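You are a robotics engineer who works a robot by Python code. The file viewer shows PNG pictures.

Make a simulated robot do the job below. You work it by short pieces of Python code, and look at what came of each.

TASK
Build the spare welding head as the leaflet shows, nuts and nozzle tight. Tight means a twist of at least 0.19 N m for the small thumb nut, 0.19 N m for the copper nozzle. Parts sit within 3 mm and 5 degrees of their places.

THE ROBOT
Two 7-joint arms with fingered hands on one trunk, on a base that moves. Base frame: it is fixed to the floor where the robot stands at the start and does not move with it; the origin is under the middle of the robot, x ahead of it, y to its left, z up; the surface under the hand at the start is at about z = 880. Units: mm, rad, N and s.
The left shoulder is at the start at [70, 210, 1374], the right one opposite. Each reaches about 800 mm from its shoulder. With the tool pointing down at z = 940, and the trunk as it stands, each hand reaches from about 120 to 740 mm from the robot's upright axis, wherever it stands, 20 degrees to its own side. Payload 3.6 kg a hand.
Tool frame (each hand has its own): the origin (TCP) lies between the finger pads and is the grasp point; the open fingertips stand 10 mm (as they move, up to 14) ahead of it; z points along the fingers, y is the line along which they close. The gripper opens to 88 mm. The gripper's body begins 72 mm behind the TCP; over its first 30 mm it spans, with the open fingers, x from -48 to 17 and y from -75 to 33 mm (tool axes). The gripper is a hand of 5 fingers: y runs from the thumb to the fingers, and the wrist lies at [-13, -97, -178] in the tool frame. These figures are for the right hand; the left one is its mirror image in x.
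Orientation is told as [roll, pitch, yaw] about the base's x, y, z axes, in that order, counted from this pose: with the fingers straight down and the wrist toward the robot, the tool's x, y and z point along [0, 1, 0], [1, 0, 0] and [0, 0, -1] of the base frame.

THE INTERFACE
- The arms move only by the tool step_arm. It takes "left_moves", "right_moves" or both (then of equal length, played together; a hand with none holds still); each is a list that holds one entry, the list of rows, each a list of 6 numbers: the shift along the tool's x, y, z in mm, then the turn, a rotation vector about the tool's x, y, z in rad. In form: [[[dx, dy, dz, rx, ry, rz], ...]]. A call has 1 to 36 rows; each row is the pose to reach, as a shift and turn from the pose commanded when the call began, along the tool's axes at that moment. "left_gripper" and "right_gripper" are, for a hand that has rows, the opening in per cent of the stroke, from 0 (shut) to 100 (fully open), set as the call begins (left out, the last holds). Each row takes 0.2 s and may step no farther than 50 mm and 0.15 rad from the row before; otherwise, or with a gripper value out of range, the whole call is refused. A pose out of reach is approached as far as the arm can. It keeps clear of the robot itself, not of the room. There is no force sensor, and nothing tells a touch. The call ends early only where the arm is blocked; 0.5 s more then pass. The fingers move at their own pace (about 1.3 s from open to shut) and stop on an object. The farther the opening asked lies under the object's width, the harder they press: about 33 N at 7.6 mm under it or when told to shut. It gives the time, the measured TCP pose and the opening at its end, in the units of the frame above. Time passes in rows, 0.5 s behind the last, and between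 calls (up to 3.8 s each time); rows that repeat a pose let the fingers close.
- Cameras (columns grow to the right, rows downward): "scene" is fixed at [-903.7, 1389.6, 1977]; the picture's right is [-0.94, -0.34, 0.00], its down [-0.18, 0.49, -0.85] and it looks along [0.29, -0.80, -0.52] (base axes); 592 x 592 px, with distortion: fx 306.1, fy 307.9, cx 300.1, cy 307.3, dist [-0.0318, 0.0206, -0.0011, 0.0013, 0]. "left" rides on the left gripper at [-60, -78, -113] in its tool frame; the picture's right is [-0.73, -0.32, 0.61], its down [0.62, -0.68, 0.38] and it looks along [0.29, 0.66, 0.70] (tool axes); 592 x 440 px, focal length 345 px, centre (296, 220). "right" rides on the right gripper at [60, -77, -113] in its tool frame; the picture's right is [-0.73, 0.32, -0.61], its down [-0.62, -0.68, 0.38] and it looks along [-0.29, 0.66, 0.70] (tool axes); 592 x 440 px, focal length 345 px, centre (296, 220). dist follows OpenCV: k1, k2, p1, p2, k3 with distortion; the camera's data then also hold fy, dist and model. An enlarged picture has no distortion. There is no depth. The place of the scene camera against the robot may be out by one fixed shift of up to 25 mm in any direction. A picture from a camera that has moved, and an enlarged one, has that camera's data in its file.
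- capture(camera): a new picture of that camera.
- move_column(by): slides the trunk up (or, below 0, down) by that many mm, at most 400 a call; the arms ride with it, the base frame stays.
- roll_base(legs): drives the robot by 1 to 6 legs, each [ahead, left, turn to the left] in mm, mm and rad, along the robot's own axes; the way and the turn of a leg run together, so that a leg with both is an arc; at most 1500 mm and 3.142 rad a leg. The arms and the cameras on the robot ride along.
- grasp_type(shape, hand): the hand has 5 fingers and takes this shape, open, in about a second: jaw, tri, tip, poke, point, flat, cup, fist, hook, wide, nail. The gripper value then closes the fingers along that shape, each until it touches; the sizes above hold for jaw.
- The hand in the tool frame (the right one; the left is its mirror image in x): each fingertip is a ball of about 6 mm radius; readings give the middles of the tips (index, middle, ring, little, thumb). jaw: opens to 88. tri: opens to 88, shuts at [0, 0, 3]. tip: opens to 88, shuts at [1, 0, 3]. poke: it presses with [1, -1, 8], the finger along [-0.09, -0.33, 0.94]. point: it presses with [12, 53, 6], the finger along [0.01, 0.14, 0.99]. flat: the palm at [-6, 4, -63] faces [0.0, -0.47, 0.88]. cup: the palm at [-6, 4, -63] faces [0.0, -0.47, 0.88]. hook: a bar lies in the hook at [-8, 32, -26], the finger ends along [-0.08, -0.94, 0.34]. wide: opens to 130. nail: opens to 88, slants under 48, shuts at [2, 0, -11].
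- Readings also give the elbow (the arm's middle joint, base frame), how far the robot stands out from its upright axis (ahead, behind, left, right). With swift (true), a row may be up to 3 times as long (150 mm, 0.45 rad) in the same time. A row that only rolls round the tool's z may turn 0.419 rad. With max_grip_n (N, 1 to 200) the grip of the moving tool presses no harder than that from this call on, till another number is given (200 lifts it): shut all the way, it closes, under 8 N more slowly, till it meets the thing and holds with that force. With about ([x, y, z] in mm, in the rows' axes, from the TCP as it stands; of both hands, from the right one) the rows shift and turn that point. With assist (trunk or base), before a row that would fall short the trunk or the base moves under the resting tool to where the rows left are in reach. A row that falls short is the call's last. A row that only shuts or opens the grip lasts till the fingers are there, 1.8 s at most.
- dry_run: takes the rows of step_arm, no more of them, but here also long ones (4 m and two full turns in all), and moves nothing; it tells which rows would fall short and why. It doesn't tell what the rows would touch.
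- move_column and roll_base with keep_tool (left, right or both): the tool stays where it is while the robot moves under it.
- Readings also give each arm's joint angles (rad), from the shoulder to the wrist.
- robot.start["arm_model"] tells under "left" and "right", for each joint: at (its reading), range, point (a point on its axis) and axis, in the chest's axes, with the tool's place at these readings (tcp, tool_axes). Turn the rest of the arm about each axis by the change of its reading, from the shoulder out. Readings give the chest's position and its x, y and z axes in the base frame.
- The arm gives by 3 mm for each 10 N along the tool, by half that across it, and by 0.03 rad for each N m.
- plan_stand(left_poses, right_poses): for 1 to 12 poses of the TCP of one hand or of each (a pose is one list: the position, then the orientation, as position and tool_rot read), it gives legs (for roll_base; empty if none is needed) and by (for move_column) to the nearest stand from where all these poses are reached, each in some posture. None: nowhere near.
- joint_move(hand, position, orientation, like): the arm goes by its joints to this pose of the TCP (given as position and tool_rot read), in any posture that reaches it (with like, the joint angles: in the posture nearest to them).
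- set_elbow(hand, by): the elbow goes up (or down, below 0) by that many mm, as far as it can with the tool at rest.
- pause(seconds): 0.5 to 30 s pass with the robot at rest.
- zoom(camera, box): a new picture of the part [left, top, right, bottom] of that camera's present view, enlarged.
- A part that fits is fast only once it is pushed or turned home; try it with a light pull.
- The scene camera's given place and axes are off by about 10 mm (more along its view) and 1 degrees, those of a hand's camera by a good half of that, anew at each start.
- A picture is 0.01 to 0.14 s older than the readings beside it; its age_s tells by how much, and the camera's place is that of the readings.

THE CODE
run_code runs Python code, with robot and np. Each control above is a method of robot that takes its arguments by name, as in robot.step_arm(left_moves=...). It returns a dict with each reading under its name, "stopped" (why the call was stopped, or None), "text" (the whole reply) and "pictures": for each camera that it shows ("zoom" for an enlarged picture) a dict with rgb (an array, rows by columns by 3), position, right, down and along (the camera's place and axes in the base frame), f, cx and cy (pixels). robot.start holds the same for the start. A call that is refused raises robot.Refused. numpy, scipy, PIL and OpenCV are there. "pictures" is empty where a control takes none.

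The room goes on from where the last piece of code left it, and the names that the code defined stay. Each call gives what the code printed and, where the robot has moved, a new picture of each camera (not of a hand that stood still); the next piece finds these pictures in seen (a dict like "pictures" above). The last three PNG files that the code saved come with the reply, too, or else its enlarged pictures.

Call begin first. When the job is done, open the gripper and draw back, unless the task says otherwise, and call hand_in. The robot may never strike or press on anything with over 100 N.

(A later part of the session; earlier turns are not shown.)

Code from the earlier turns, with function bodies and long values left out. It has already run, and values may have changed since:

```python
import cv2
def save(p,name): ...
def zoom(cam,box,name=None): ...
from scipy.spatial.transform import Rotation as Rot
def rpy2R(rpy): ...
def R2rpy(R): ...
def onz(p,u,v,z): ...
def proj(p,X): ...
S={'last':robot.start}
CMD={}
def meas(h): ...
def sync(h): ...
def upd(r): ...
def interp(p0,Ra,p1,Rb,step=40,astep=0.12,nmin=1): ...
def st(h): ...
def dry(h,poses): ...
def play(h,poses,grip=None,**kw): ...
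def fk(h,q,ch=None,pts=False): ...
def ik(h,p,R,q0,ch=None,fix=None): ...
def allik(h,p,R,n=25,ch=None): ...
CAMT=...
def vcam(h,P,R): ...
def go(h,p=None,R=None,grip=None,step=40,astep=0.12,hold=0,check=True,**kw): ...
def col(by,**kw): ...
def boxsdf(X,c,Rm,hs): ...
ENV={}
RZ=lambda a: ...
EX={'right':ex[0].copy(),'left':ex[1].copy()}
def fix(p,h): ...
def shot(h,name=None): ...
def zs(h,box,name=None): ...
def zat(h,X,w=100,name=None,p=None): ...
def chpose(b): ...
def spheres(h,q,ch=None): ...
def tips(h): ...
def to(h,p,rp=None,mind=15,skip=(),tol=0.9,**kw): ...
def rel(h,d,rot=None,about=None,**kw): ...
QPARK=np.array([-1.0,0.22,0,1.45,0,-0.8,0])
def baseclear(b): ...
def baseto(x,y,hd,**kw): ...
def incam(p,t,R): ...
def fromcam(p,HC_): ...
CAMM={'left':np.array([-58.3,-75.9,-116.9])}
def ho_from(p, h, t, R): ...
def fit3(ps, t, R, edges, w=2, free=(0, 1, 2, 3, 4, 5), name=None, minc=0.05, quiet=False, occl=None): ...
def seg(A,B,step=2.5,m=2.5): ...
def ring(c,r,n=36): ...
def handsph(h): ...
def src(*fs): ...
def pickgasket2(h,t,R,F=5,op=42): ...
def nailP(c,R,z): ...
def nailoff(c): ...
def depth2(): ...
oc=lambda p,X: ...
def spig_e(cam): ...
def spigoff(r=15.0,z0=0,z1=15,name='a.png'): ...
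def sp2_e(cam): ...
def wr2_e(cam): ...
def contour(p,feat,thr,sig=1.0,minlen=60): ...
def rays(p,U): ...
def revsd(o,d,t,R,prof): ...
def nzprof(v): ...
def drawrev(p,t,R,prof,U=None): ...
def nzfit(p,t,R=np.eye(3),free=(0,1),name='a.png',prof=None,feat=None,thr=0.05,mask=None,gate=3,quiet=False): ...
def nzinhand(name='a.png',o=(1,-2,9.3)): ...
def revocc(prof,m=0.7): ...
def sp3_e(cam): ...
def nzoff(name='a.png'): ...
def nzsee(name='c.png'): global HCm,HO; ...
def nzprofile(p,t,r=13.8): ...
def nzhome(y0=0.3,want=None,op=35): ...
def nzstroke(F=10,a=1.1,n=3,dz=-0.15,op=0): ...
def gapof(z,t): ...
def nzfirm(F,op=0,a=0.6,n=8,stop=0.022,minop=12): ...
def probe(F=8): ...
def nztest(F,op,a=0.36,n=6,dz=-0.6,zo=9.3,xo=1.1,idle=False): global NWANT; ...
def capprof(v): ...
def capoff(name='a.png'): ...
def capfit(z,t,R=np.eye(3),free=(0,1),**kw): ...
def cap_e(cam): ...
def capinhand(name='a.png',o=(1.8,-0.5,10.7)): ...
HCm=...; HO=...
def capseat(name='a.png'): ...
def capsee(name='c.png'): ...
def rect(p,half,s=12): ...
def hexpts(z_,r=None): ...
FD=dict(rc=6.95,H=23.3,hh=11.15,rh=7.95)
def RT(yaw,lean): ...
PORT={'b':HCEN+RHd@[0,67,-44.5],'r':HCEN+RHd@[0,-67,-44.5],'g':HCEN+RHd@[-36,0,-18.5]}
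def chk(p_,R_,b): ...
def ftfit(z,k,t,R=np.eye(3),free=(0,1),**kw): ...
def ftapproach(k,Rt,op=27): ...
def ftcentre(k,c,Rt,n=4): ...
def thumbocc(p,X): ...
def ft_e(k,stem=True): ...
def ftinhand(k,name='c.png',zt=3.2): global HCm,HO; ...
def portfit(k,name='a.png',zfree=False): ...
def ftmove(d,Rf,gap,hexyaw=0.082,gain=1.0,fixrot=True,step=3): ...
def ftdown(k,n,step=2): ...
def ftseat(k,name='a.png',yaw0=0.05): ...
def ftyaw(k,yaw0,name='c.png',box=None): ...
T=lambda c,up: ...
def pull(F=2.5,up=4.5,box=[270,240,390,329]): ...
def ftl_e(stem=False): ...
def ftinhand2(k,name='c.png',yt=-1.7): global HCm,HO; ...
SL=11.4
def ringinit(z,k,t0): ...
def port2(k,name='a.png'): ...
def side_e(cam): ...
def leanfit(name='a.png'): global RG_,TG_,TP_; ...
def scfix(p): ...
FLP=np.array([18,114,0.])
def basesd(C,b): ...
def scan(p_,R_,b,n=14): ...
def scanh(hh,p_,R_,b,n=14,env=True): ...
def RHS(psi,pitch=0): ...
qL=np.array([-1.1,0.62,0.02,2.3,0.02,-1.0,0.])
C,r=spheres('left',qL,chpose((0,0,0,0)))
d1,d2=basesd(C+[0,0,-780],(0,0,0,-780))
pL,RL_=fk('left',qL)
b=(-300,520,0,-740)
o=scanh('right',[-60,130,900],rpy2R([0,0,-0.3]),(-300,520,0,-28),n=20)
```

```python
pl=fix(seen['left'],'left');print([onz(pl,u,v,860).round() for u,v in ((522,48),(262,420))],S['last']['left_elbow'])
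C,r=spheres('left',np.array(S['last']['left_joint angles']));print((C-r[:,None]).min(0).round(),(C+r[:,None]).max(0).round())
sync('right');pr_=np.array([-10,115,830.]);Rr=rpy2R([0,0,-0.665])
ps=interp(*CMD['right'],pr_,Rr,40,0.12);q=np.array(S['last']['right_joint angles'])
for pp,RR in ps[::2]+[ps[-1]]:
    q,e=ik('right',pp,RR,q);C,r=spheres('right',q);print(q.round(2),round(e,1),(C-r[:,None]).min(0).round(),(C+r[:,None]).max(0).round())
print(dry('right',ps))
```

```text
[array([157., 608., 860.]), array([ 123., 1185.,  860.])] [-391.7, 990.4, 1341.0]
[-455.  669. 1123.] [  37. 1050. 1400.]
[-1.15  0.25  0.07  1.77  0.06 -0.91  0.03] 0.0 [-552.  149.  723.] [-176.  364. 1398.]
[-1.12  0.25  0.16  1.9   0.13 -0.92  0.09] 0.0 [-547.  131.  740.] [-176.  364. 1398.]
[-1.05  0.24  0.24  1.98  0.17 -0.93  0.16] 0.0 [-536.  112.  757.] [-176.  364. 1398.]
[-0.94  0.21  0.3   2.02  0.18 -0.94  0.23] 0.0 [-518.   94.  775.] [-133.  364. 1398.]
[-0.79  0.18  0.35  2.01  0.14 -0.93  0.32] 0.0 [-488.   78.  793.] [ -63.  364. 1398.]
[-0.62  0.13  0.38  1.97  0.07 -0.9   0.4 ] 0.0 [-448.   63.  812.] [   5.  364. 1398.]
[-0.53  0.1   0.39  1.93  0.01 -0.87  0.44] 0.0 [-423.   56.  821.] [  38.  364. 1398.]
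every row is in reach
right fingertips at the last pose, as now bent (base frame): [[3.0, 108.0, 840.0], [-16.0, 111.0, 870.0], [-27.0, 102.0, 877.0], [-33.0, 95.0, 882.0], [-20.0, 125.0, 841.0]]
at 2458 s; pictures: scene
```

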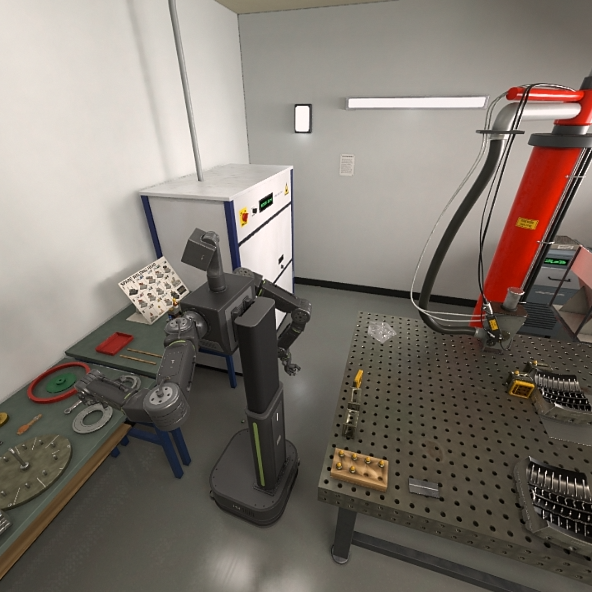

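```python
go('right',pr_,Rr,step=35,astep=0.1,grip=50);st('right');print(S['last']['right_elbow'])
col(-330);st('right');st('left')
col(-330);st('right');st('left');print(S['last']['right_elbow'],S['last']['left_elbow'])
h='right'
p=shot(h)
```

```text
right t 2461.5 pos [ -8.5 113.2 829.6] rpy [-0.001, 0.004, -0.665] open 43.6 err [ 1.5 -1.8 -0.4] q [-0.571, 0.223, 0.307, 1.929, -0.007, -0.871, 0.616]
[-370.1, 231.6, 1077.5]
chest [-300.5, 518.7, 1014.0]
right t 2466.2 pos [ -9.5 114.7 499.5] rpy [-0.001, 0.002, -0.665] open 43.6 err [0. 0. 0.] q [-0.571, 0.218, 0.307, 1.922, -0.009, -0.864, 0.613]
left t 2466.2 pos [-11.5 946.7 800.4] rpy [0.001, -0.003, -0.304] open 22.2 err [0. 0. 0.] q [1.557, 2.215, -1.695, 2.323, 1.639, -0.833, -0.258]
chest [-300.4, 518.1, 683.0]
right t 2470.8 pos [ -9.4 115.3 169.5] rpy [-0.001, 0.002, -0.665] open 43.6 err [0. 0. 0.] q [-0.571, 0.22, 0.305, 1.922, -0.01, -0.862, 0.616]
left t 2470.8 pos [-10.9 946.5 471.2] rpy [0.001, -0.003, -0.304] open 22.2 err [0. 0. 0.] q [1.56, 2.213, -1.698, 2.32, 1.641, -0.834, -0.26]
[-367.6, 229.0, 418.6] [-392.0, 992.3, 683.3]
at 2471 s; pictures: scene, right, left
```

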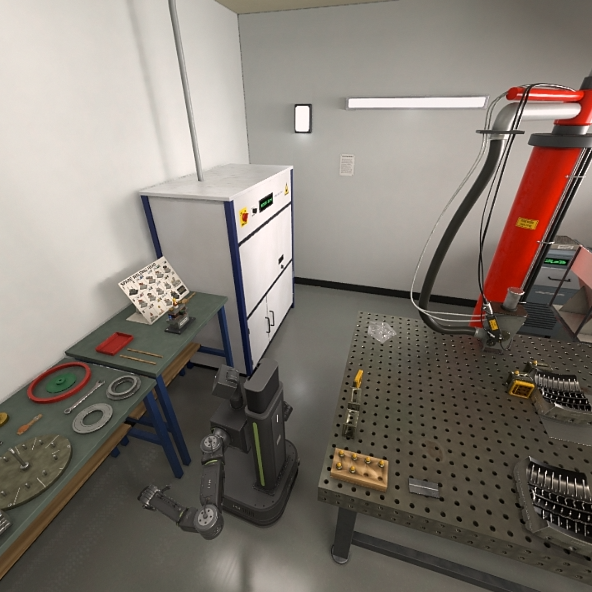

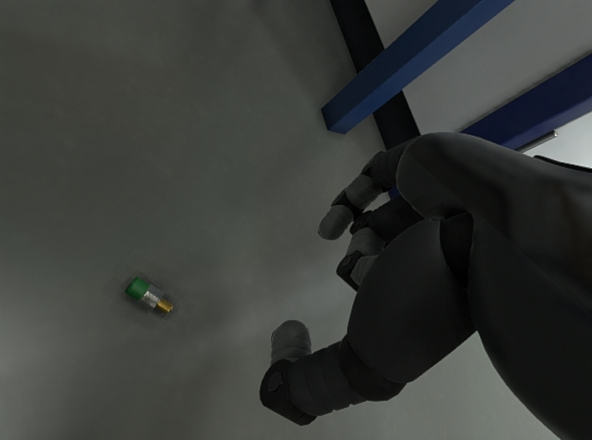

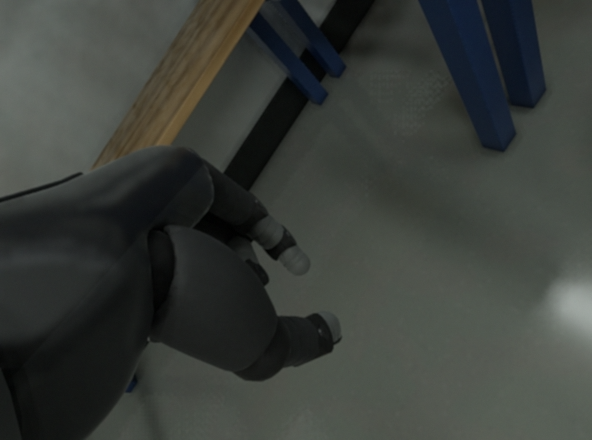

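```python
z=zs(h,[110,265,190,324],'a.png');FV=[z]
tt,M=CAMT['right'];CAMM['right']=fix(vcam('right',np.zeros(3),np.eye(3)),'right')['position'];print(CAMM['right'],fix(vcam('left',np.zeros(3),np.eye(3)),'left')['position'])
print(onz(p,137,287,7).round(1),onz(p,171,309,7).round(1))
c0=(onz(p,137,287,7)+onz(p,171,309,7))/2
col(-60);st(h)
to(h,[c0[0],c0[1],70],rpy2R([0,0,-0.665]),tol=None,mind=None,step=20)
FV.append(zat(h,c0,100,'b.png'))
to(h,[c0[0],c0[1],35],rpy2R([0,0,0.1]),tol=None,mind=None,step=20)
FV.append(zat(h,c0,120,'c.png'));print(S['last']['right_elbow'])
```

```text
[  60.707  -78.497 -112.19 ] [ -57.564  -75.582 -116.824]
[ 32.  134.1   7. ] [ 13.3 109.8   7. ]
chest [-301.0, 518.3, 622.9]
right t 2472.2 pos [ -9.7 116.  109.4] rpy [-0.001, 0.002, -0.665] open 43.6 err [0. 0. 0.] q [-0.572, 0.223, 0.305, 1.923, -0.009, -0.864, 0.618]
right t 2473.3 pos [ 24.5 121.3  72.1] rpy [-0.001, 0.004, -0.665] open 43.6 err [ 1.853 -0.661  2.1  ] q [-0.433, 0.216, 0.241, 1.73, -0.08, -0.799, 0.651]
right t 2475.1 pos [ 24.1 120.8  35.9] rpy [0.0, 0.0, 0.098] open 43.6 err [ 1.453 -1.161  0.9  ] q [-0.372, 0.848, -0.337, 1.45, 0.597, -0.23, 0.234]
[-284.7, 82.9, 417.8]
at 2475 s; pictures: scene, right, left, a.png, b.png, c.png
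```

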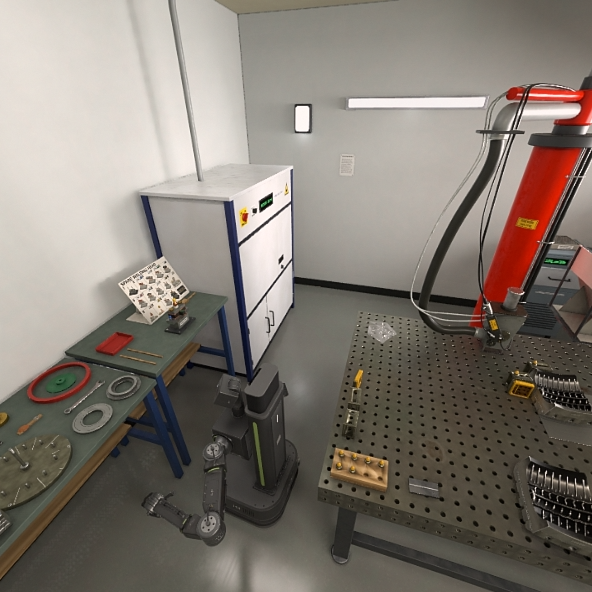

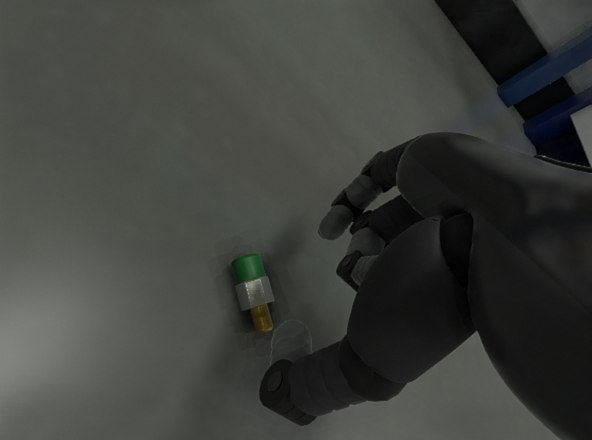

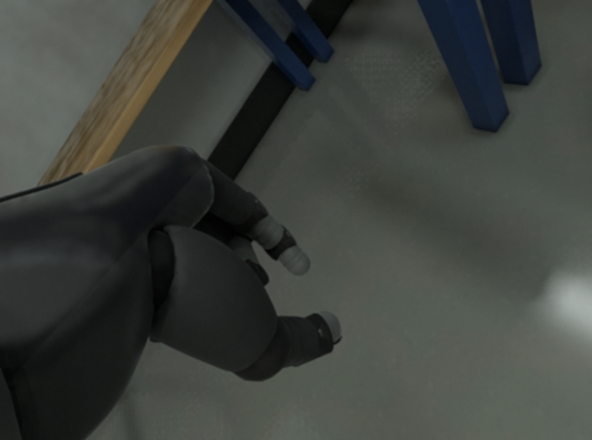

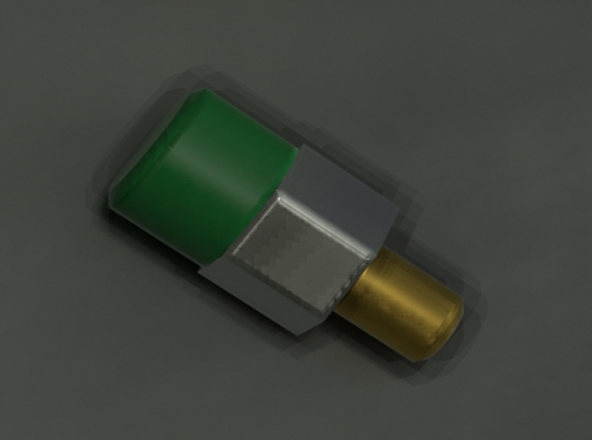

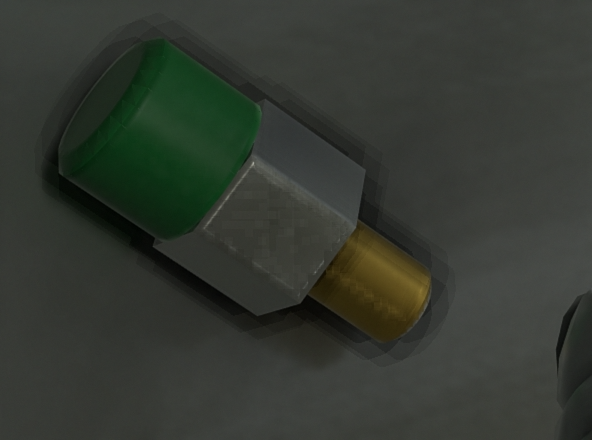

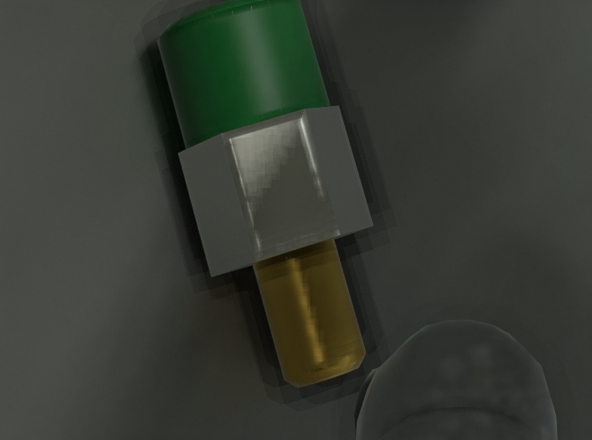

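```python
def ftg_e(cam):
    u=cam[:2]/np.linalg.norm(cam[:2]);E=[];rc,H,hh,rh=FD['rc'],FD['H'],FD['hh'],FD['rh']
    P,T=ring((0,0,H-0.1),rc-0.9,60);kk=(P[:,:2]@u)*(1 if cam[2]<H else -1)>2.5;E.append((P[kk],T[kk],None,0.7))
    al=np.arccos(rc/np.linalg.norm(cam[:2]))
    for s in (1,-1):
        d=RZ(s*al)@np.r_[u,0];E.append(seg(d*rc+[0,0,hh+1.5],d*rc+[0,0,H-1.5],0.5,0)+(None,1))
        E.append(seg(d*3.95+[0,0,-SL+1],d*3.95+[0,0,-max(1.5,6*cam[2]/np.linalg.norm(cam[:2]))],0.5,0)+(None,1))
    V=hexpts(0);vis=[((V[i]+V[(i+1)%6])/2)@(cam-(V[i]+V[(i+1)%6])/2)>0 for i in range(6)]
    for i in range(6):
        if vis[i]: E.append(seg(V[i]+[0,0,0.1],V[(i+1)%6]+[0,0,0.1],0.5,0.6)+(None,1))
        if vis[i]!=vis[i-1]: E.append(seg(V[i],V[i]+[0,0,hh],0.5,0.8)+(None,1))
        elif vis[i]: E.append(seg(V[i],V[i]+[0,0,hh],1.0,0.8)+(None,0.5))
    P,T=ring((0,0,-SL+0.1),3.4,40);kk=(P[:,:2]@u)*(1 if cam[2]>-SL else -1)>1.5;E.append((P[kk],T[kk],None,1))
    return E
def lying(phi):
    zc=np.array([np.cos(phi),np.sin(phi),0]);xc=np.cross([0,0,1.],zc);return np.c_[xc,np.cross(zc,xc),zc]
res=[]
for z,(cap_,stem_) in zip(FV,[((155,148),(441,327)),((108,105),(410,312)),(None,(323,378))]):
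    e=onz(z,*stem_,7);phi=0.91 if cap_ is None else np.arctan2(*(onz(z,*cap_,7)-e)[1::-1]);R=lying(phi);t=e+R[:,2]*SL
    t,R=fit3([z],t,R,ftg_e,w=1.5,free=(0,1,5),minc=0.03,quiet=True);t,R=fit3([z],t,R,ftg_e,w=0.7,free=(0,1,5),minc=0.03,quiet=True)
    t2,R2=fit3([z],t,R,ftg_e,w=0.6,free=(0,1,2,3,4,5),minc=0.03,quiet=True,name='v%d.png'%len(res));res.append((t,R))
    print(t.round(2),round(np.arctan2(R[1,2],R[0,2]),3),'free',t2.round(2),R2[:,2].round(3),R2[:,0].round(3))
```

```text
[ 19.68 119.82   7.  ] 0.918 free [ 18.45 121.83  13.71] [ 0.615  0.788 -0.02 ] [-0.785  0.61  -0.111]
[ 18.2  120.78   7.  ] 0.918 free [ 17.88 123.92  12.52] [0.597 0.801 0.05 ] [-0.786  0.596 -0.164]
[ 18.57 120.51   7.  ] 0.915 free [ 15.14 122.85  13.39] [0.61  0.792 0.018] [-0.778  0.603 -0.175]
at 2475 s; pictures: v0.png, v1.png, v2.png
```

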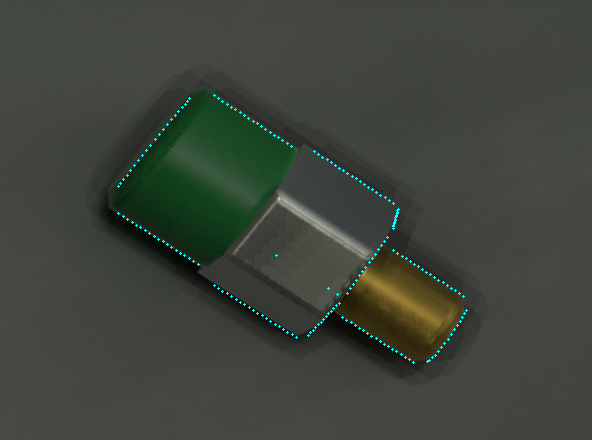

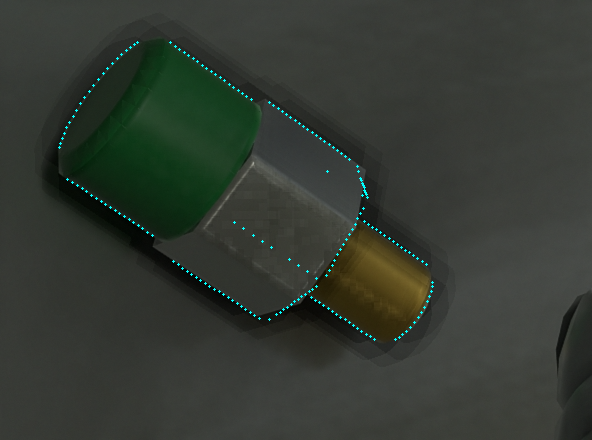

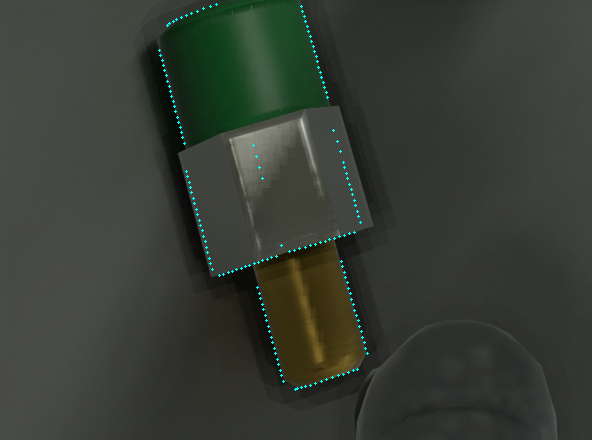

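```python
t0_,R0_=res[1]
for ro in (0.35,0.52,0.7):
    t,R=fit3(FV,t0_,R0_@RZ(ro),ftg_e,w=1.5,free=(0,1,2,3,4,5),minc=0.03,quiet=True)
    o=[]
    for z in FV:
        t2,R2=fit3([z],t,R,ftg_e,w=1.2,free=(0,1,3,4,5),minc=0.03,quiet=True);t2,R2=fit3([z],t2,R2,ftg_e,w=0.5,free=(0,1,2,3,4,5),minc=0.03,quiet=True,name='v%d.png'%len(o));o.append((t2.round(1).tolist(),round(float(np.arcsin(R2[2,0])),2),round(float(R2[2,2]),2)))
    print(ro,t.round(2),o)
```

```text
0.35 [ 18.5  120.82   7.42] [([17.5, 122.6, 13.8], 0.26, -0.03), ([18.0, 123.1, 10.8], 0.54, 0.04), ([15.6, 122.6, 12.6], 0.61, 0.03)]
0.52 [ 18.33 121.06   7.54] [([18.2, 121.7, 10.9], 0.53, 0.0), ([18.0, 123.4, 11.4], 0.54, 0.05), ([15.6, 122.6, 12.6], 0.61, 0.03)]
0.7 [ 18.62 120.74   7.23] [([18.1, 121.8, 11.1], 0.53, -0.0), ([18.0, 123.1, 10.8], 0.54, 0.05), ([15.8, 122.5, 12.3], 0.54, 0.03)]
at 2475 s; pictures: v0.png, v1.png, v2.png
```

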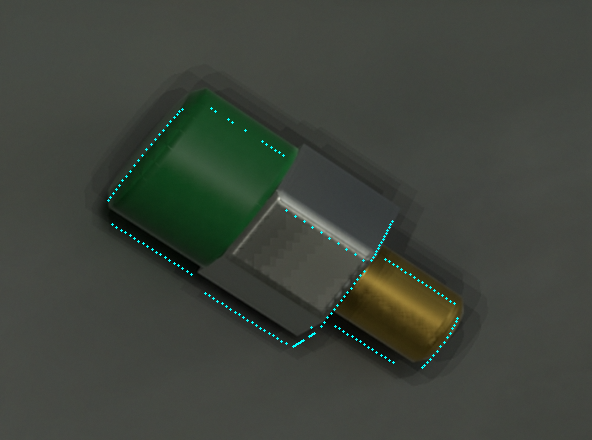

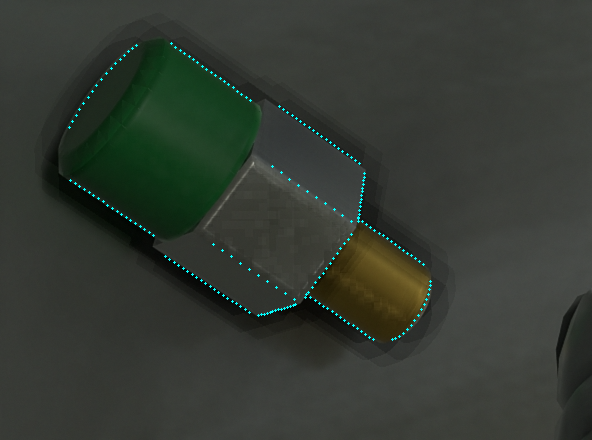

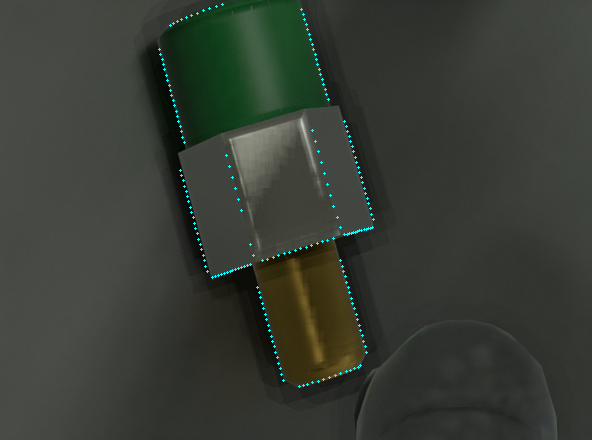

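```python
FD=dict(rc=7.08,H=23.8,hh=11.4,rh=8.1);SL=11.65
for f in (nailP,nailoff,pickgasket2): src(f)
t,R=fit3(FV,[18.4,120.9,7.4],R0_@RZ(0.524),ftg_e,w=1.5,free=(0,1,2,3,4,5),minc=0.03)
FLT,FLR=t,R
for z in FV:
    t2,R2=fit3([z],t,R,ftg_e,w=1.8,free=(0,1),minc=0.03,quiet=True);t2,R2=fit3([z],t2,R2,ftg_e,w=0.6,free=(0,1,2,3,4,5),minc=0.03)
to(h,[28,134,45],rpy2R([0,0,0.917-np.pi/2]),tol=None,mind=None,step=20,grip=26/0.88);play(h,[CMD[h]]*3);print(tips(h).tolist())
z=zs(h,[220,190,400,400],'a.png')
```

```text
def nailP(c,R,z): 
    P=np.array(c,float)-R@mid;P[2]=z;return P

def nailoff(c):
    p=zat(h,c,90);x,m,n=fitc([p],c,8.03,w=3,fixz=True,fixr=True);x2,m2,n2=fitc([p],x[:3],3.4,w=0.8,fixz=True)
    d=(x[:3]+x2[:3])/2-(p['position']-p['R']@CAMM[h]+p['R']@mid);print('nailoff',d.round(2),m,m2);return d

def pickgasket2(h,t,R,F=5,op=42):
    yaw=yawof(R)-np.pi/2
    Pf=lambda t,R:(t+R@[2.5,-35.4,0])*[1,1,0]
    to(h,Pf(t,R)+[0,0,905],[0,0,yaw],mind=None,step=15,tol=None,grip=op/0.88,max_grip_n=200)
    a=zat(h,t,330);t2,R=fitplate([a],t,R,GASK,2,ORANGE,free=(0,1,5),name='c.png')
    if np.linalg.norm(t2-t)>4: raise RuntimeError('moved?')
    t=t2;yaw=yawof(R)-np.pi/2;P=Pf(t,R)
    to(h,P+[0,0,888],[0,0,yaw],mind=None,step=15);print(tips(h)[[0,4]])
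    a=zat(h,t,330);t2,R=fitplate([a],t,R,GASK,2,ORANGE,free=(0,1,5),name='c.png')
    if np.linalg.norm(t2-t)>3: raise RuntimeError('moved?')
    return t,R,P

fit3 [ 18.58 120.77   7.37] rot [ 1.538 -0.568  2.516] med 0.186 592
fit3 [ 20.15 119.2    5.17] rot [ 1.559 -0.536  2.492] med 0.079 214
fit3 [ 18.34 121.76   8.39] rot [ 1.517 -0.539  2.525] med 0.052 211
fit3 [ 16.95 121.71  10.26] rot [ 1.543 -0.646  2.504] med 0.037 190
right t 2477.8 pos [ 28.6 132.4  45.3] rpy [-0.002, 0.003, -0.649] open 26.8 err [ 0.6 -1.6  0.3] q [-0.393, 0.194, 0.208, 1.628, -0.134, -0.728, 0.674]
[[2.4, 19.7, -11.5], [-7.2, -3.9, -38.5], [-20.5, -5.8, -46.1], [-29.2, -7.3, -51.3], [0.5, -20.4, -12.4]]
at 2478 s; pictures: scene, right, a.png
```

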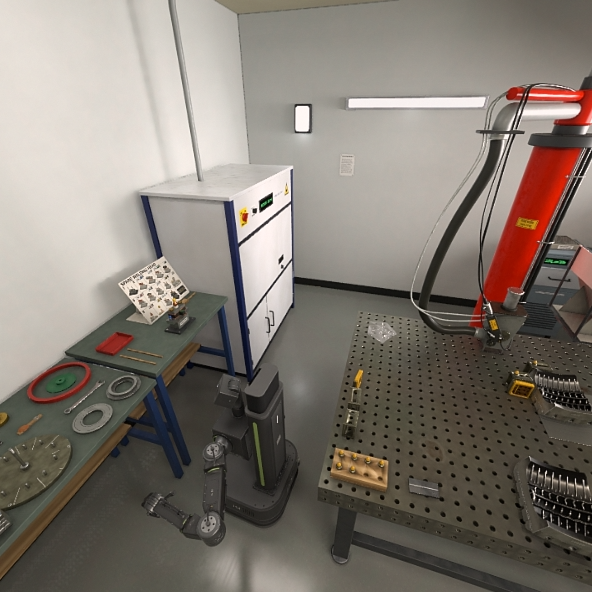

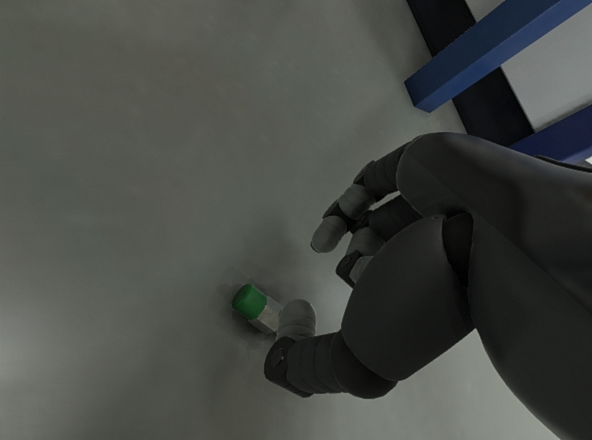

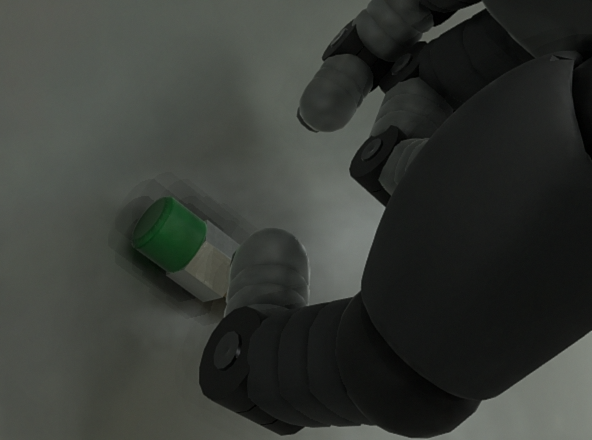

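```python
PHI=0.917;AX=np.array([np.cos(PHI),np.sin(PHI),0])
def RF(beta): return rpy2R([0,0,PHI-np.pi/2])@Rot.from_rotvec([0,-beta,0]).as_matrix()
BETA=0.45;Rf_=RF(BETA);print('cap direction in tool',(Rf_.T@AX).round(2))
NP=np.array([1.5,-0.5,-11.6])
G=np.array([18.5,120.8,7.1])+AX*16.5
to(h,G+[0,0,30]-Rf_@NP,Rf_,tol=None,mind=None,step=15,astep=0.1,grip=28/0.88,max_grip_n=200)
to(h,G+[0,0,9]-Rf_@NP,Rf_,tol=0.9,mind=None,step=6)
def flfit(name='a.png',free=(0,1,5),occ=None):
    global FLT,FLR
    z=zat(h,FLT+FLR@[0,0,8],130)
    t,R=fit3([z],FLT,FLR,ftg_e,w=2.0,free=free,minc=0.03,quiet=True,occl=occ);t,R=fit3([z],t,R,ftg_e,w=0.7,free=free,minc=0.03,name=name,occl=occ,quiet=True)
    g=t+R@[0,0,16.5];print('fitting',t.round(1),R[:,2].round(3),'grip pt in tool',ho_from(z,h,g,R)[0].round(1),'tips',tips(h)[[0,4]].tolist());return z,t,R
FLT[2]=7.1
z,t,R=flfit()
```

```text
cap direction in tool [ 0.9   0.   -0.43]
right t 2480.0 pos [ 27.2 126.7  28.9] rpy [-0.452, -0.004, -0.65] open 28.5 err [ 2.158 -1.816  1.593] q [-0.236, 0.248, -0.073, 1.449, -0.606, -1.063, 0.922]
right t 2481.9 pos [ 24.7 128.6   6. ] rpy [-0.447, 0.002, -0.658] open 28.5 err [-0.342  0.084 -0.307] q [-0.201, 0.246, -0.099, 1.339, -0.627, -1.016, 0.988]
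fitting [ 18.6 118.2   7.1] [0.595 0.804 0.027] grip pt in tool [ 5.7  0.9 -3.6] tips [[1.5, 19.7, -10.9], [1.0, -21.4, -12.4]]
at 2482 s; pictures: scene, right, a.png
```

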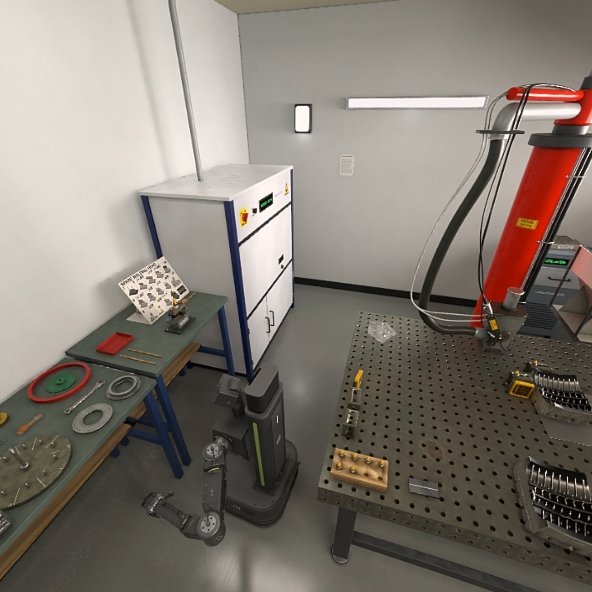

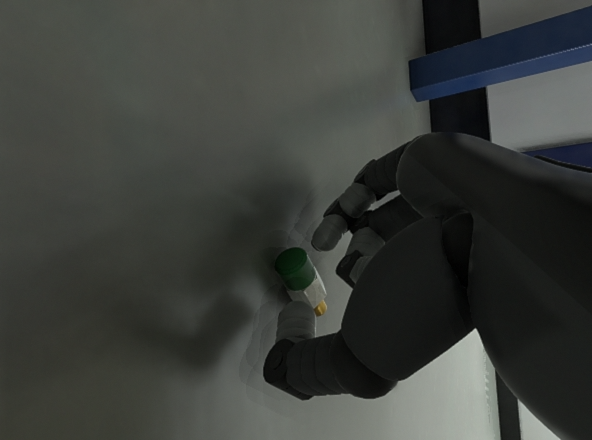

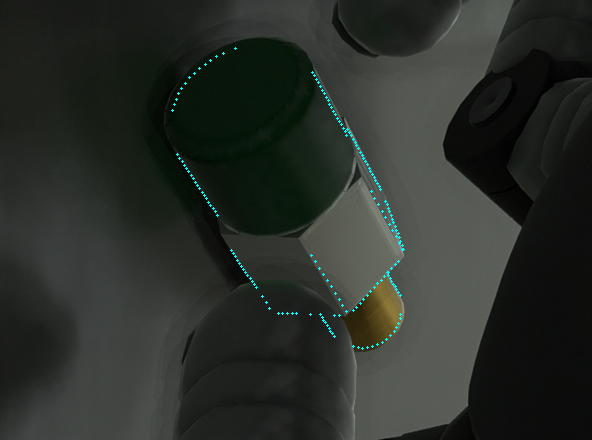

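```python
rel(h,Rf_@[0,0.8,0]+[0,0,-5],step=2)
for i in range(6):
    rel(h,[0,0,-1.5],step=1);p_,R_=meas(h);e=p_-CMD[h][0];print('z %.1f'%p_[2],e.round(1),'tips z',((p_+tips(h)[[0,4]]@R_.T)[:,2]).round(1),tips(h)[[0,4]].tolist())
    if e[2]>2.2: break
z,t,R=flfit(free=(0,1,2,5))
```

```text
z -1.1 [ 0.   0.3 -0.9] tips z [8.  9.7] [[1.5, 19.7, -10.9], [1.0, -21.4, -12.4]]
z -1.9 [-0.4  0.8 -0.2] tips z [7.2 8.9] [[1.5, 19.7, -10.9], [1.0, -21.4, -12.4]]
z -2.0 [-1.2 -0.3  1.2] tips z [6.5 8.8] [[1.7, 19.4, -10.3], [1.0, -21.4, -12.4]]
z -2.2 [-1.1 -0.3  2.5] tips z [7.6 8.5] [[-0.1, 18.8, -10.8], [1.0, -21.4, -12.4]]
fitting [ 18.7 123.    7.1] [0.603 0.797 0.027] grip pt in tool [  3.   -1.5 -13.2] tips [[-0.1, 18.8, -10.8], [1.0, -21.4, -12.4]]
at 2486 s; pictures: scene, right, a.png
```

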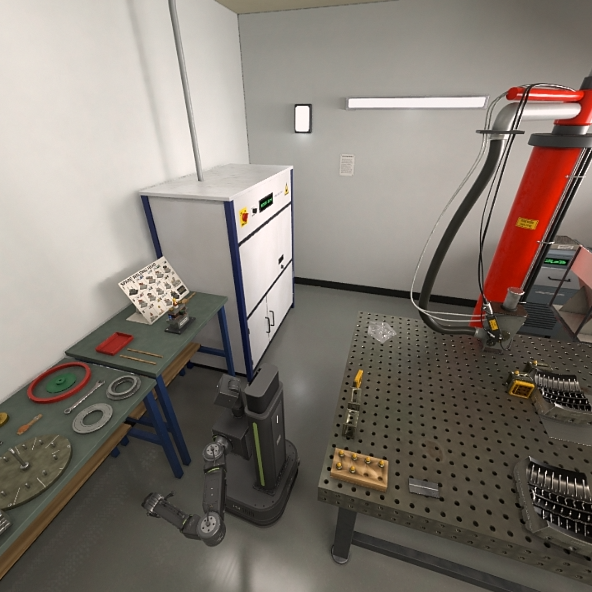

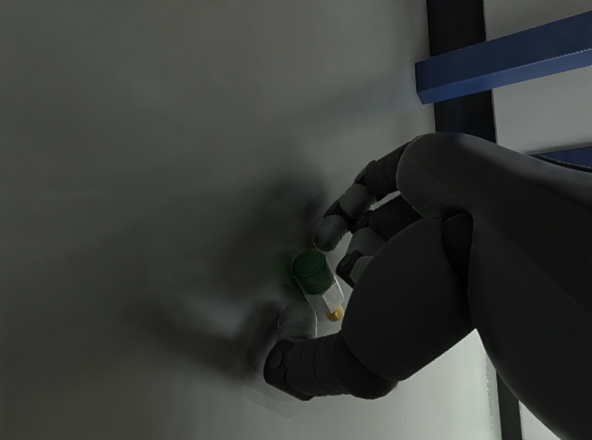

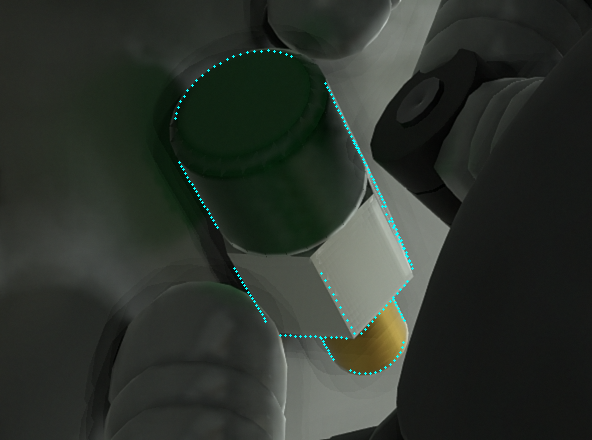

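```python
rel(h,AX*2.0+[0,0,2.3],step=1.5)
play(h,[CMD[h]]*5,grip=0,max_grip_n=4);st(h);print(tips(h)[[0,4]].tolist())
BOX=[270,225,380,325];q0=zs(h,BOX)
rel(h,[0,0,8],step=4);st(h);print(tips(h)[[0,4]].tolist());q1=zs(h,BOX)
def bright(p): return np.clip((p['rgb']/255.)**0.6*255*1.1,0,255).astype(np.uint8)
save(np.hstack([bright(q0),bright(q1)]),'a.png')
```

```text
right t 2488.5 pos [ 26.9 129.4  -1.1] rpy [-0.449, -0.001, -0.65] open 10.5 err [ 0.007 -0.217  1.293] q [-0.178, 0.272, -0.152, 1.292, -0.62, -1.011, 1.038]
[[3.1, 10.0, -9.7], [1.9, -13.5, -12.3]]
right t 2489.4 pos [ 25.5 129.5   5.1] rpy [-0.448, 0.004, -0.648] open 9.1 err [-1.393 -0.117 -0.507] q [-0.19, 0.276, -0.147, 1.328, -0.606, -1.028, 1.019]
[[3.1, 9.0, -10.0], [1.9, -13.5, -12.3]]
at 2489 s; pictures: scene, right, a.png
```

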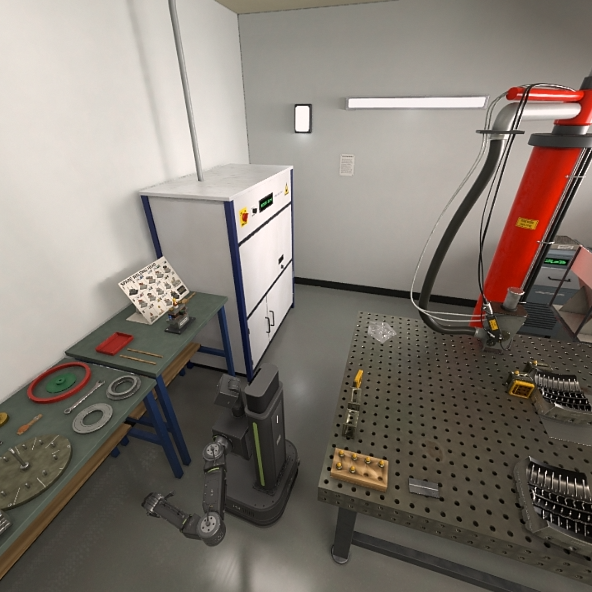

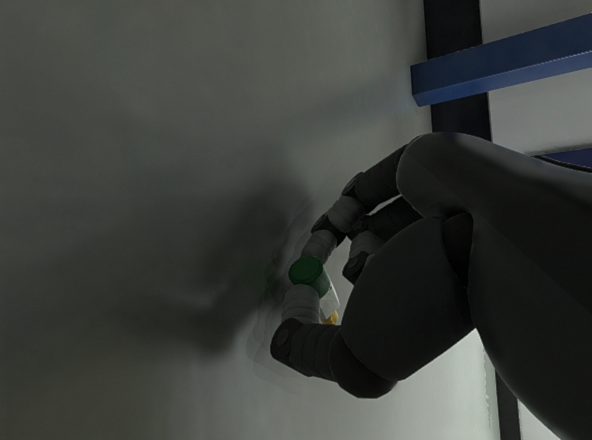

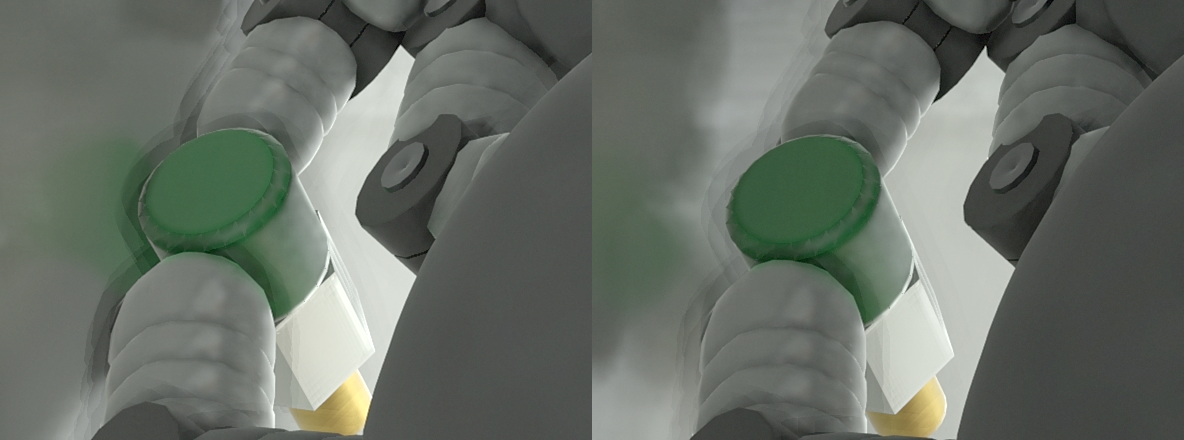

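```python
RPOLY=np.array([[283,296],[288,287],[297,283],[307,283],[316,289],[321,300],[321,322],[340,326],[342,310],[350,285],[365,258],[420,215],[592,200],[592,440],[265,440],[268,330],[281,318]],np.float32)
def rocc(p,X):
    q=proj(p,X);b=p['box'];s=(b[2]-b[0])/592;U=np.c_[b[0]+q[:,0]*s,b[1]+q[:,1]*s]
    return np.array([cv2.pointPolygonTest(RPOLY,(float(a),float(c_)),True)>=-0.5 for a,c_ in U])
def zb_(box,name=None):
    z=zs(h,box,name);z['box']=box;return z
def gin(name='c.png',free=(0,1,2,3,4,5)):
    global HO,HCm
    z=zb_([265,248,385,337]);t,R=fromcam(z,HCm)
    zz_=dict(z);zz_['rgb']=bright(z)
    t,R=fit3([zz_],t,R,ftg_e,w=1.5,free=(0,1,3,4) if False else free,occl=rocc,minc=0.02,quiet=True)
    t,R=fit3([zz_],t,R,ftg_e,w=0.6,free=free,occl=rocc,minc=0.02,name=name,quiet=True)
    HCm=incam(z,t,R);M=fix(vcam(h,np.zeros(3),np.eye(3)),h);HO=fromcam(M,HCm)
    print('t',S['last']['t'],'grip pt',(HO[0]+HO[1]@[0,0,16.5]).round(1),'axis',HO[1][:,2].round(3),'stem end',(HO[0]+HO[1]@[0,0,-SL]).round(1),'open',S['last'][h+'_opening'],tips(h)[[0,4]].tolist());return z
M=fix(vcam(h,np.zeros(3),np.eye(3)),h);Rin=Rf_.T@FLR;HCm=incam(M,np.array([3.5,-2.5,-11.8])-Rin@[0,0,16.5],Rin)
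out=[bright(gin())];gin()
upd(robot.pause(seconds=20));out.append(bright(gin()))
for d_ in ([20,0,3],[-40,0,0],[20,20,0],[0,-20,-3]): rel(h,d_,step=20)
out.append(bright(gin()));save(np.hstack(out),'a.png')
```

```text
t 2489.4 grip pt [ 1.5 -1.8 -9.9] axis [ 0.88   0.015 -0.475] stem end [-23.2  -2.3   3.5] open 9.1 [[3.1, 9.0, -10.0], [1.9, -13.5, -12.3]]
t 2489.4 grip pt [ 1.5 -1.8 -9.9] axis [ 0.88   0.016 -0.474] stem end [-23.3  -2.3   3.5] open 9.1 [[3.1, 9.0, -10.0], [1.9, -13.5, -12.3]]
t 2509.4 grip pt [ 1.5 -1.8 -9.9] axis [ 0.88   0.008 -0.476] stem end [-23.3  -2.    3.5] open 9.1 [[3.1, 9.0, -10.0], [1.9, -13.5, -12.3]]
t 2513.0 grip pt [ 1.5 -1.8 -9.8] axis [ 0.877  0.008 -0.481] stem end [-23.2  -2.    3.7] open 9.1 [[3.1, 9.0, -10.0], [1.9, -13.5, -12.3]]
at 2513 s; pictures: scene, c.png, a.png
```

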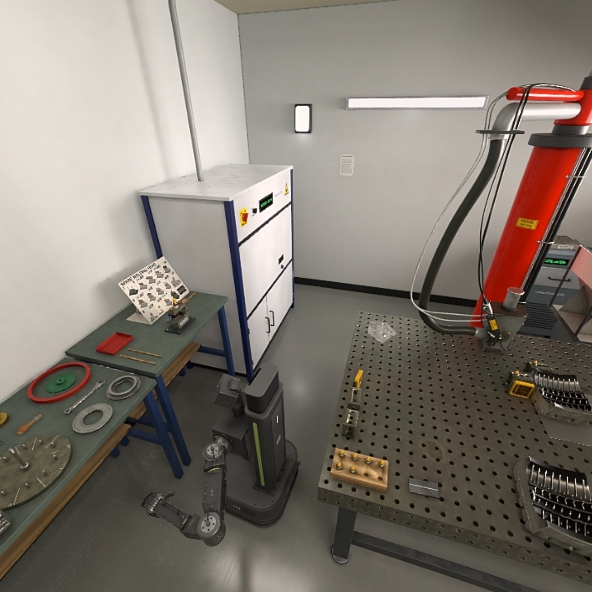

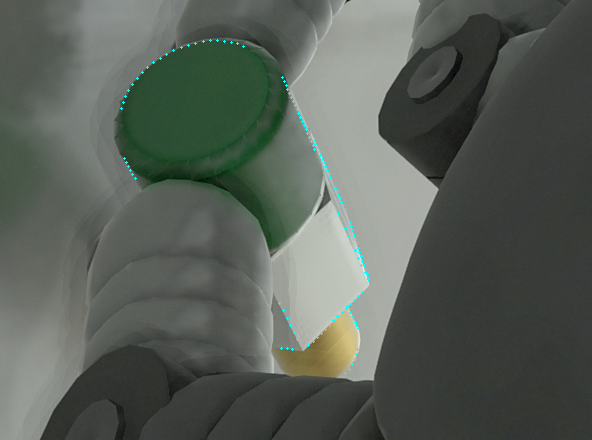

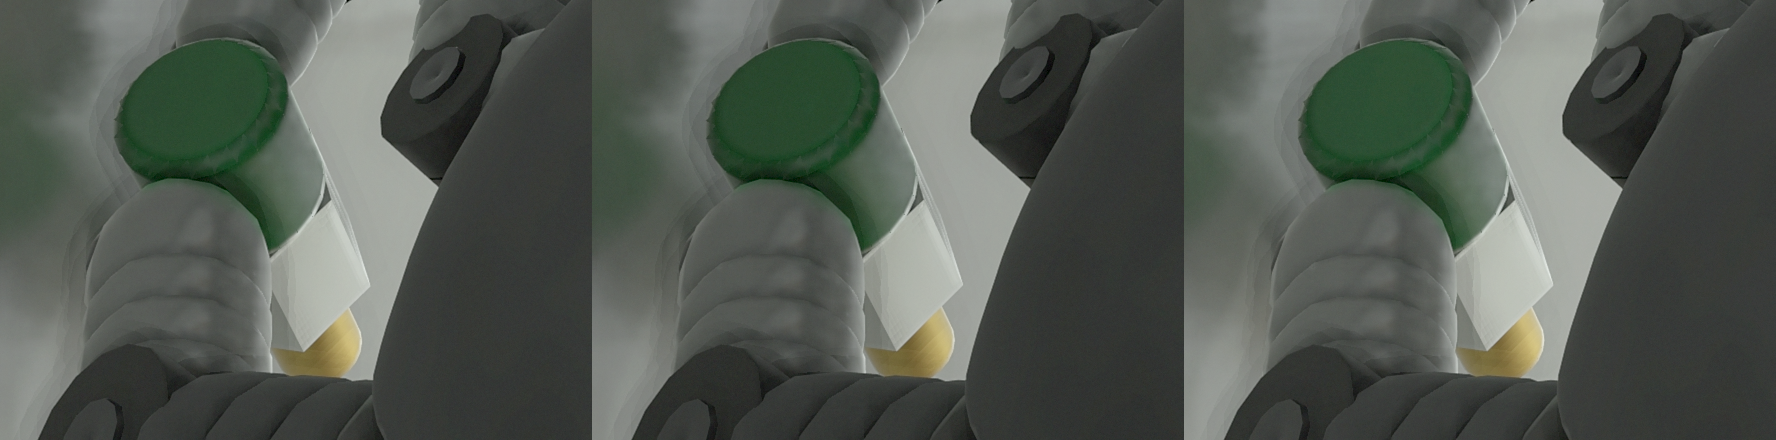

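```python
def RUP(psi):
    a=HO[1][:,2];f=np.array([0,0,1.])-a*a[2];f/=np.linalg.norm(f);Mt=np.c_[f,np.cross(a,f),a];return RZ(psi)@Mt.T
Ru=RUP(0.68);print(R2rpy(Ru),Ru.round(2))
q=np.array(S['last']['right_joint angles']);pu=np.array([25,115,110.])
ps=interp(*CMD[h],CMD[h][0]+[0,0,60],CMD[h][1],20,0.1)+interp(CMD[h][0]+[0,0,60],CMD[h][1],pu,Ru,20,0.1)
for pp,RR in ps[::2]+[ps[-1]]:
    q,e=ik(h,pp,RR,q);C,r=spheres(h,q);print(q.round(2),round(e,1),'low',(C[:,2]-r).min().round(),'base',(basesd(C,(-300,520,0,-750))[0]-r)[:-4].min().round())
print(dry(h,ps))
qe=q.copy()
for b in [(-250,400,0,-21),(-250,470,0,-21),(-200,470,0,-21),(-200,520,0,-21)]:
    pt=PORT['g']+[0,0,SL+2]-Ru@HO[0];q2,e=ik(h,pt,Ru,qe,ch=chpose(b));C,r=spheres(h,q2,chpose(b))
    print(b,baseclear(b).min().round(),q2.round(2),round(e,1),{k:round(float((boxsdf(C[9:],c_,Rm,hs)-r[9:]).min())) for k,(c_,Rm,hs) in ENV.items() if k in ('table','head','lug','nozzle')})
```

```text
[ 1.069 -0.008 -0.886] [[ 0.37  0.63  0.68]
 [ 0.31 -0.77  0.55]
 [ 0.88  0.01 -0.48]]
[-0.22  0.33 -0.19  1.44 -0.55 -1.12  1.02] 0.0 low 14.0 base 14.0
[-0.27  0.36 -0.16  1.62 -0.49 -1.23  0.93] 0.0 low 54.0 base 23.0
[-0.36  0.39 -0.08  1.71 -0.38 -1.09  1.  ] 0.0 low 61.0 base 38.0
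[-0.44  0.42 -0.    1.76 -0.26 -0.93  1.06] 0.0 low 68.0 base 54.0
[-0.52  0.44  0.07  1.77 -0.15 -0.74  1.13] 0.0 low 73.0 base 70.0
[-0.58  0.46  0.12  1.75 -0.03 -0.54  1.19] 0.0 low 78.0 base 86.0
[-0.63  0.49  0.14  1.7   0.08 -0.33  1.25] 0.0 low 83.0 base 98.0
[-0.65  0.52  0.13  1.62  0.18 -0.1   1.33] 0.0 low 85.0 base 109.0
[-0.65  0.55  0.09  1.52  0.25  0.13  1.43] 0.0 low 82.0 base 117.0
[-0.62  0.57  0.04  1.4   0.3   0.36  1.54] 0.0 low 80.0 base 118.0
[-0.62  0.57  0.04  1.4   0.3   0.36  1.54] 0.0 low 80.0 base 118.0
every row is in reach
right fingertips at the last pose, as now bent (base frame): [[24.0, 103.0, 117.0], [-10.0, 89.0, 125.0], [-22.0, 83.0, 116.0], [-29.0, 79.0, 109.0], [8.0, 120.0, 117.0]]
(-250, 400, 0, -21) 199.0 [-0.12  0.16 -0.07  1.95 -0.09 -0.65  1.5 ] 0.0 {'head': 52, 'table': 134, 'lug': 49, 'nozzle': 67}
(-250, 470, 0, -21) 195.0 [-0.14  0.39 -0.02  1.91  0.09 -0.59  1.56] 0.0 {'head': 52, 'table': 134, 'lug': 49, 'nozzle': 67}
(-200, 470, 0, -21) 145.0 [-0.31  0.38  0.04  2.06  0.08 -0.57  1.57] 0.0 {'head': 52, 'table': 134, 'lug': 49, 'nozzle': 67}
(-200, 520, 0, -21) 141.0 [-0.34  0.54  0.09  2.    0.2  -0.49  1.61] 0.0 {'head': 52, 'table': 134, 'lug': 49, 'nozzle': 67}
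at 2513 s; pictures: scene
```

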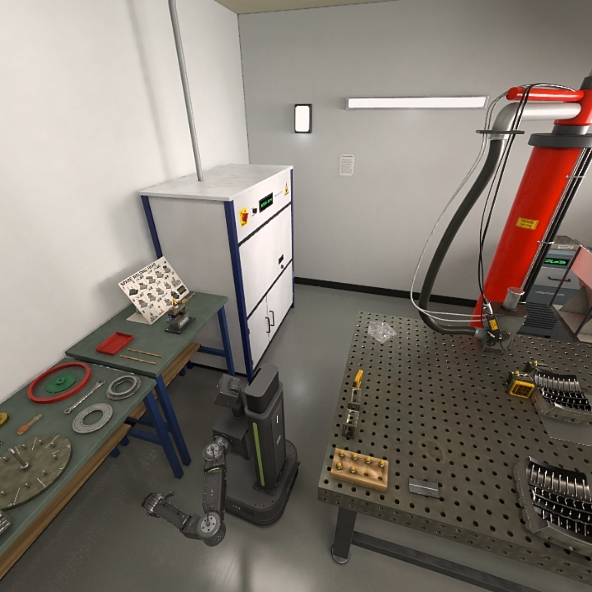

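```python
rel(h,[10,-15,32],step=8)
go(h,np.array([35,105,62.]),Ru,step=10,astep=0.06);st(h);print(S['last']['right_elbow'])
z=gin();save(bright(z),'a.png')
```

```text
right t 2520.1 pos [ 34.6 105.3  60.7] rpy [1.068, -0.007, -0.882] open 9.0 err [-0.4  0.3 -1.3] q [-0.421, 0.574, -0.11, 1.073, 0.29, 0.529, 1.576]
[-306.2, 145.0, 374.4]
t 2520.1 grip pt [  1.7  -2.3 -10.4] axis [ 0.878 -0.006 -0.48 ] stem end [-23.   -2.2   3.1] open 9.0 [[3.1, 9.0, -10.0], [1.9, -13.5, -12.3]]
at 2520 s; pictures: scene, right, c.png, a.png
```

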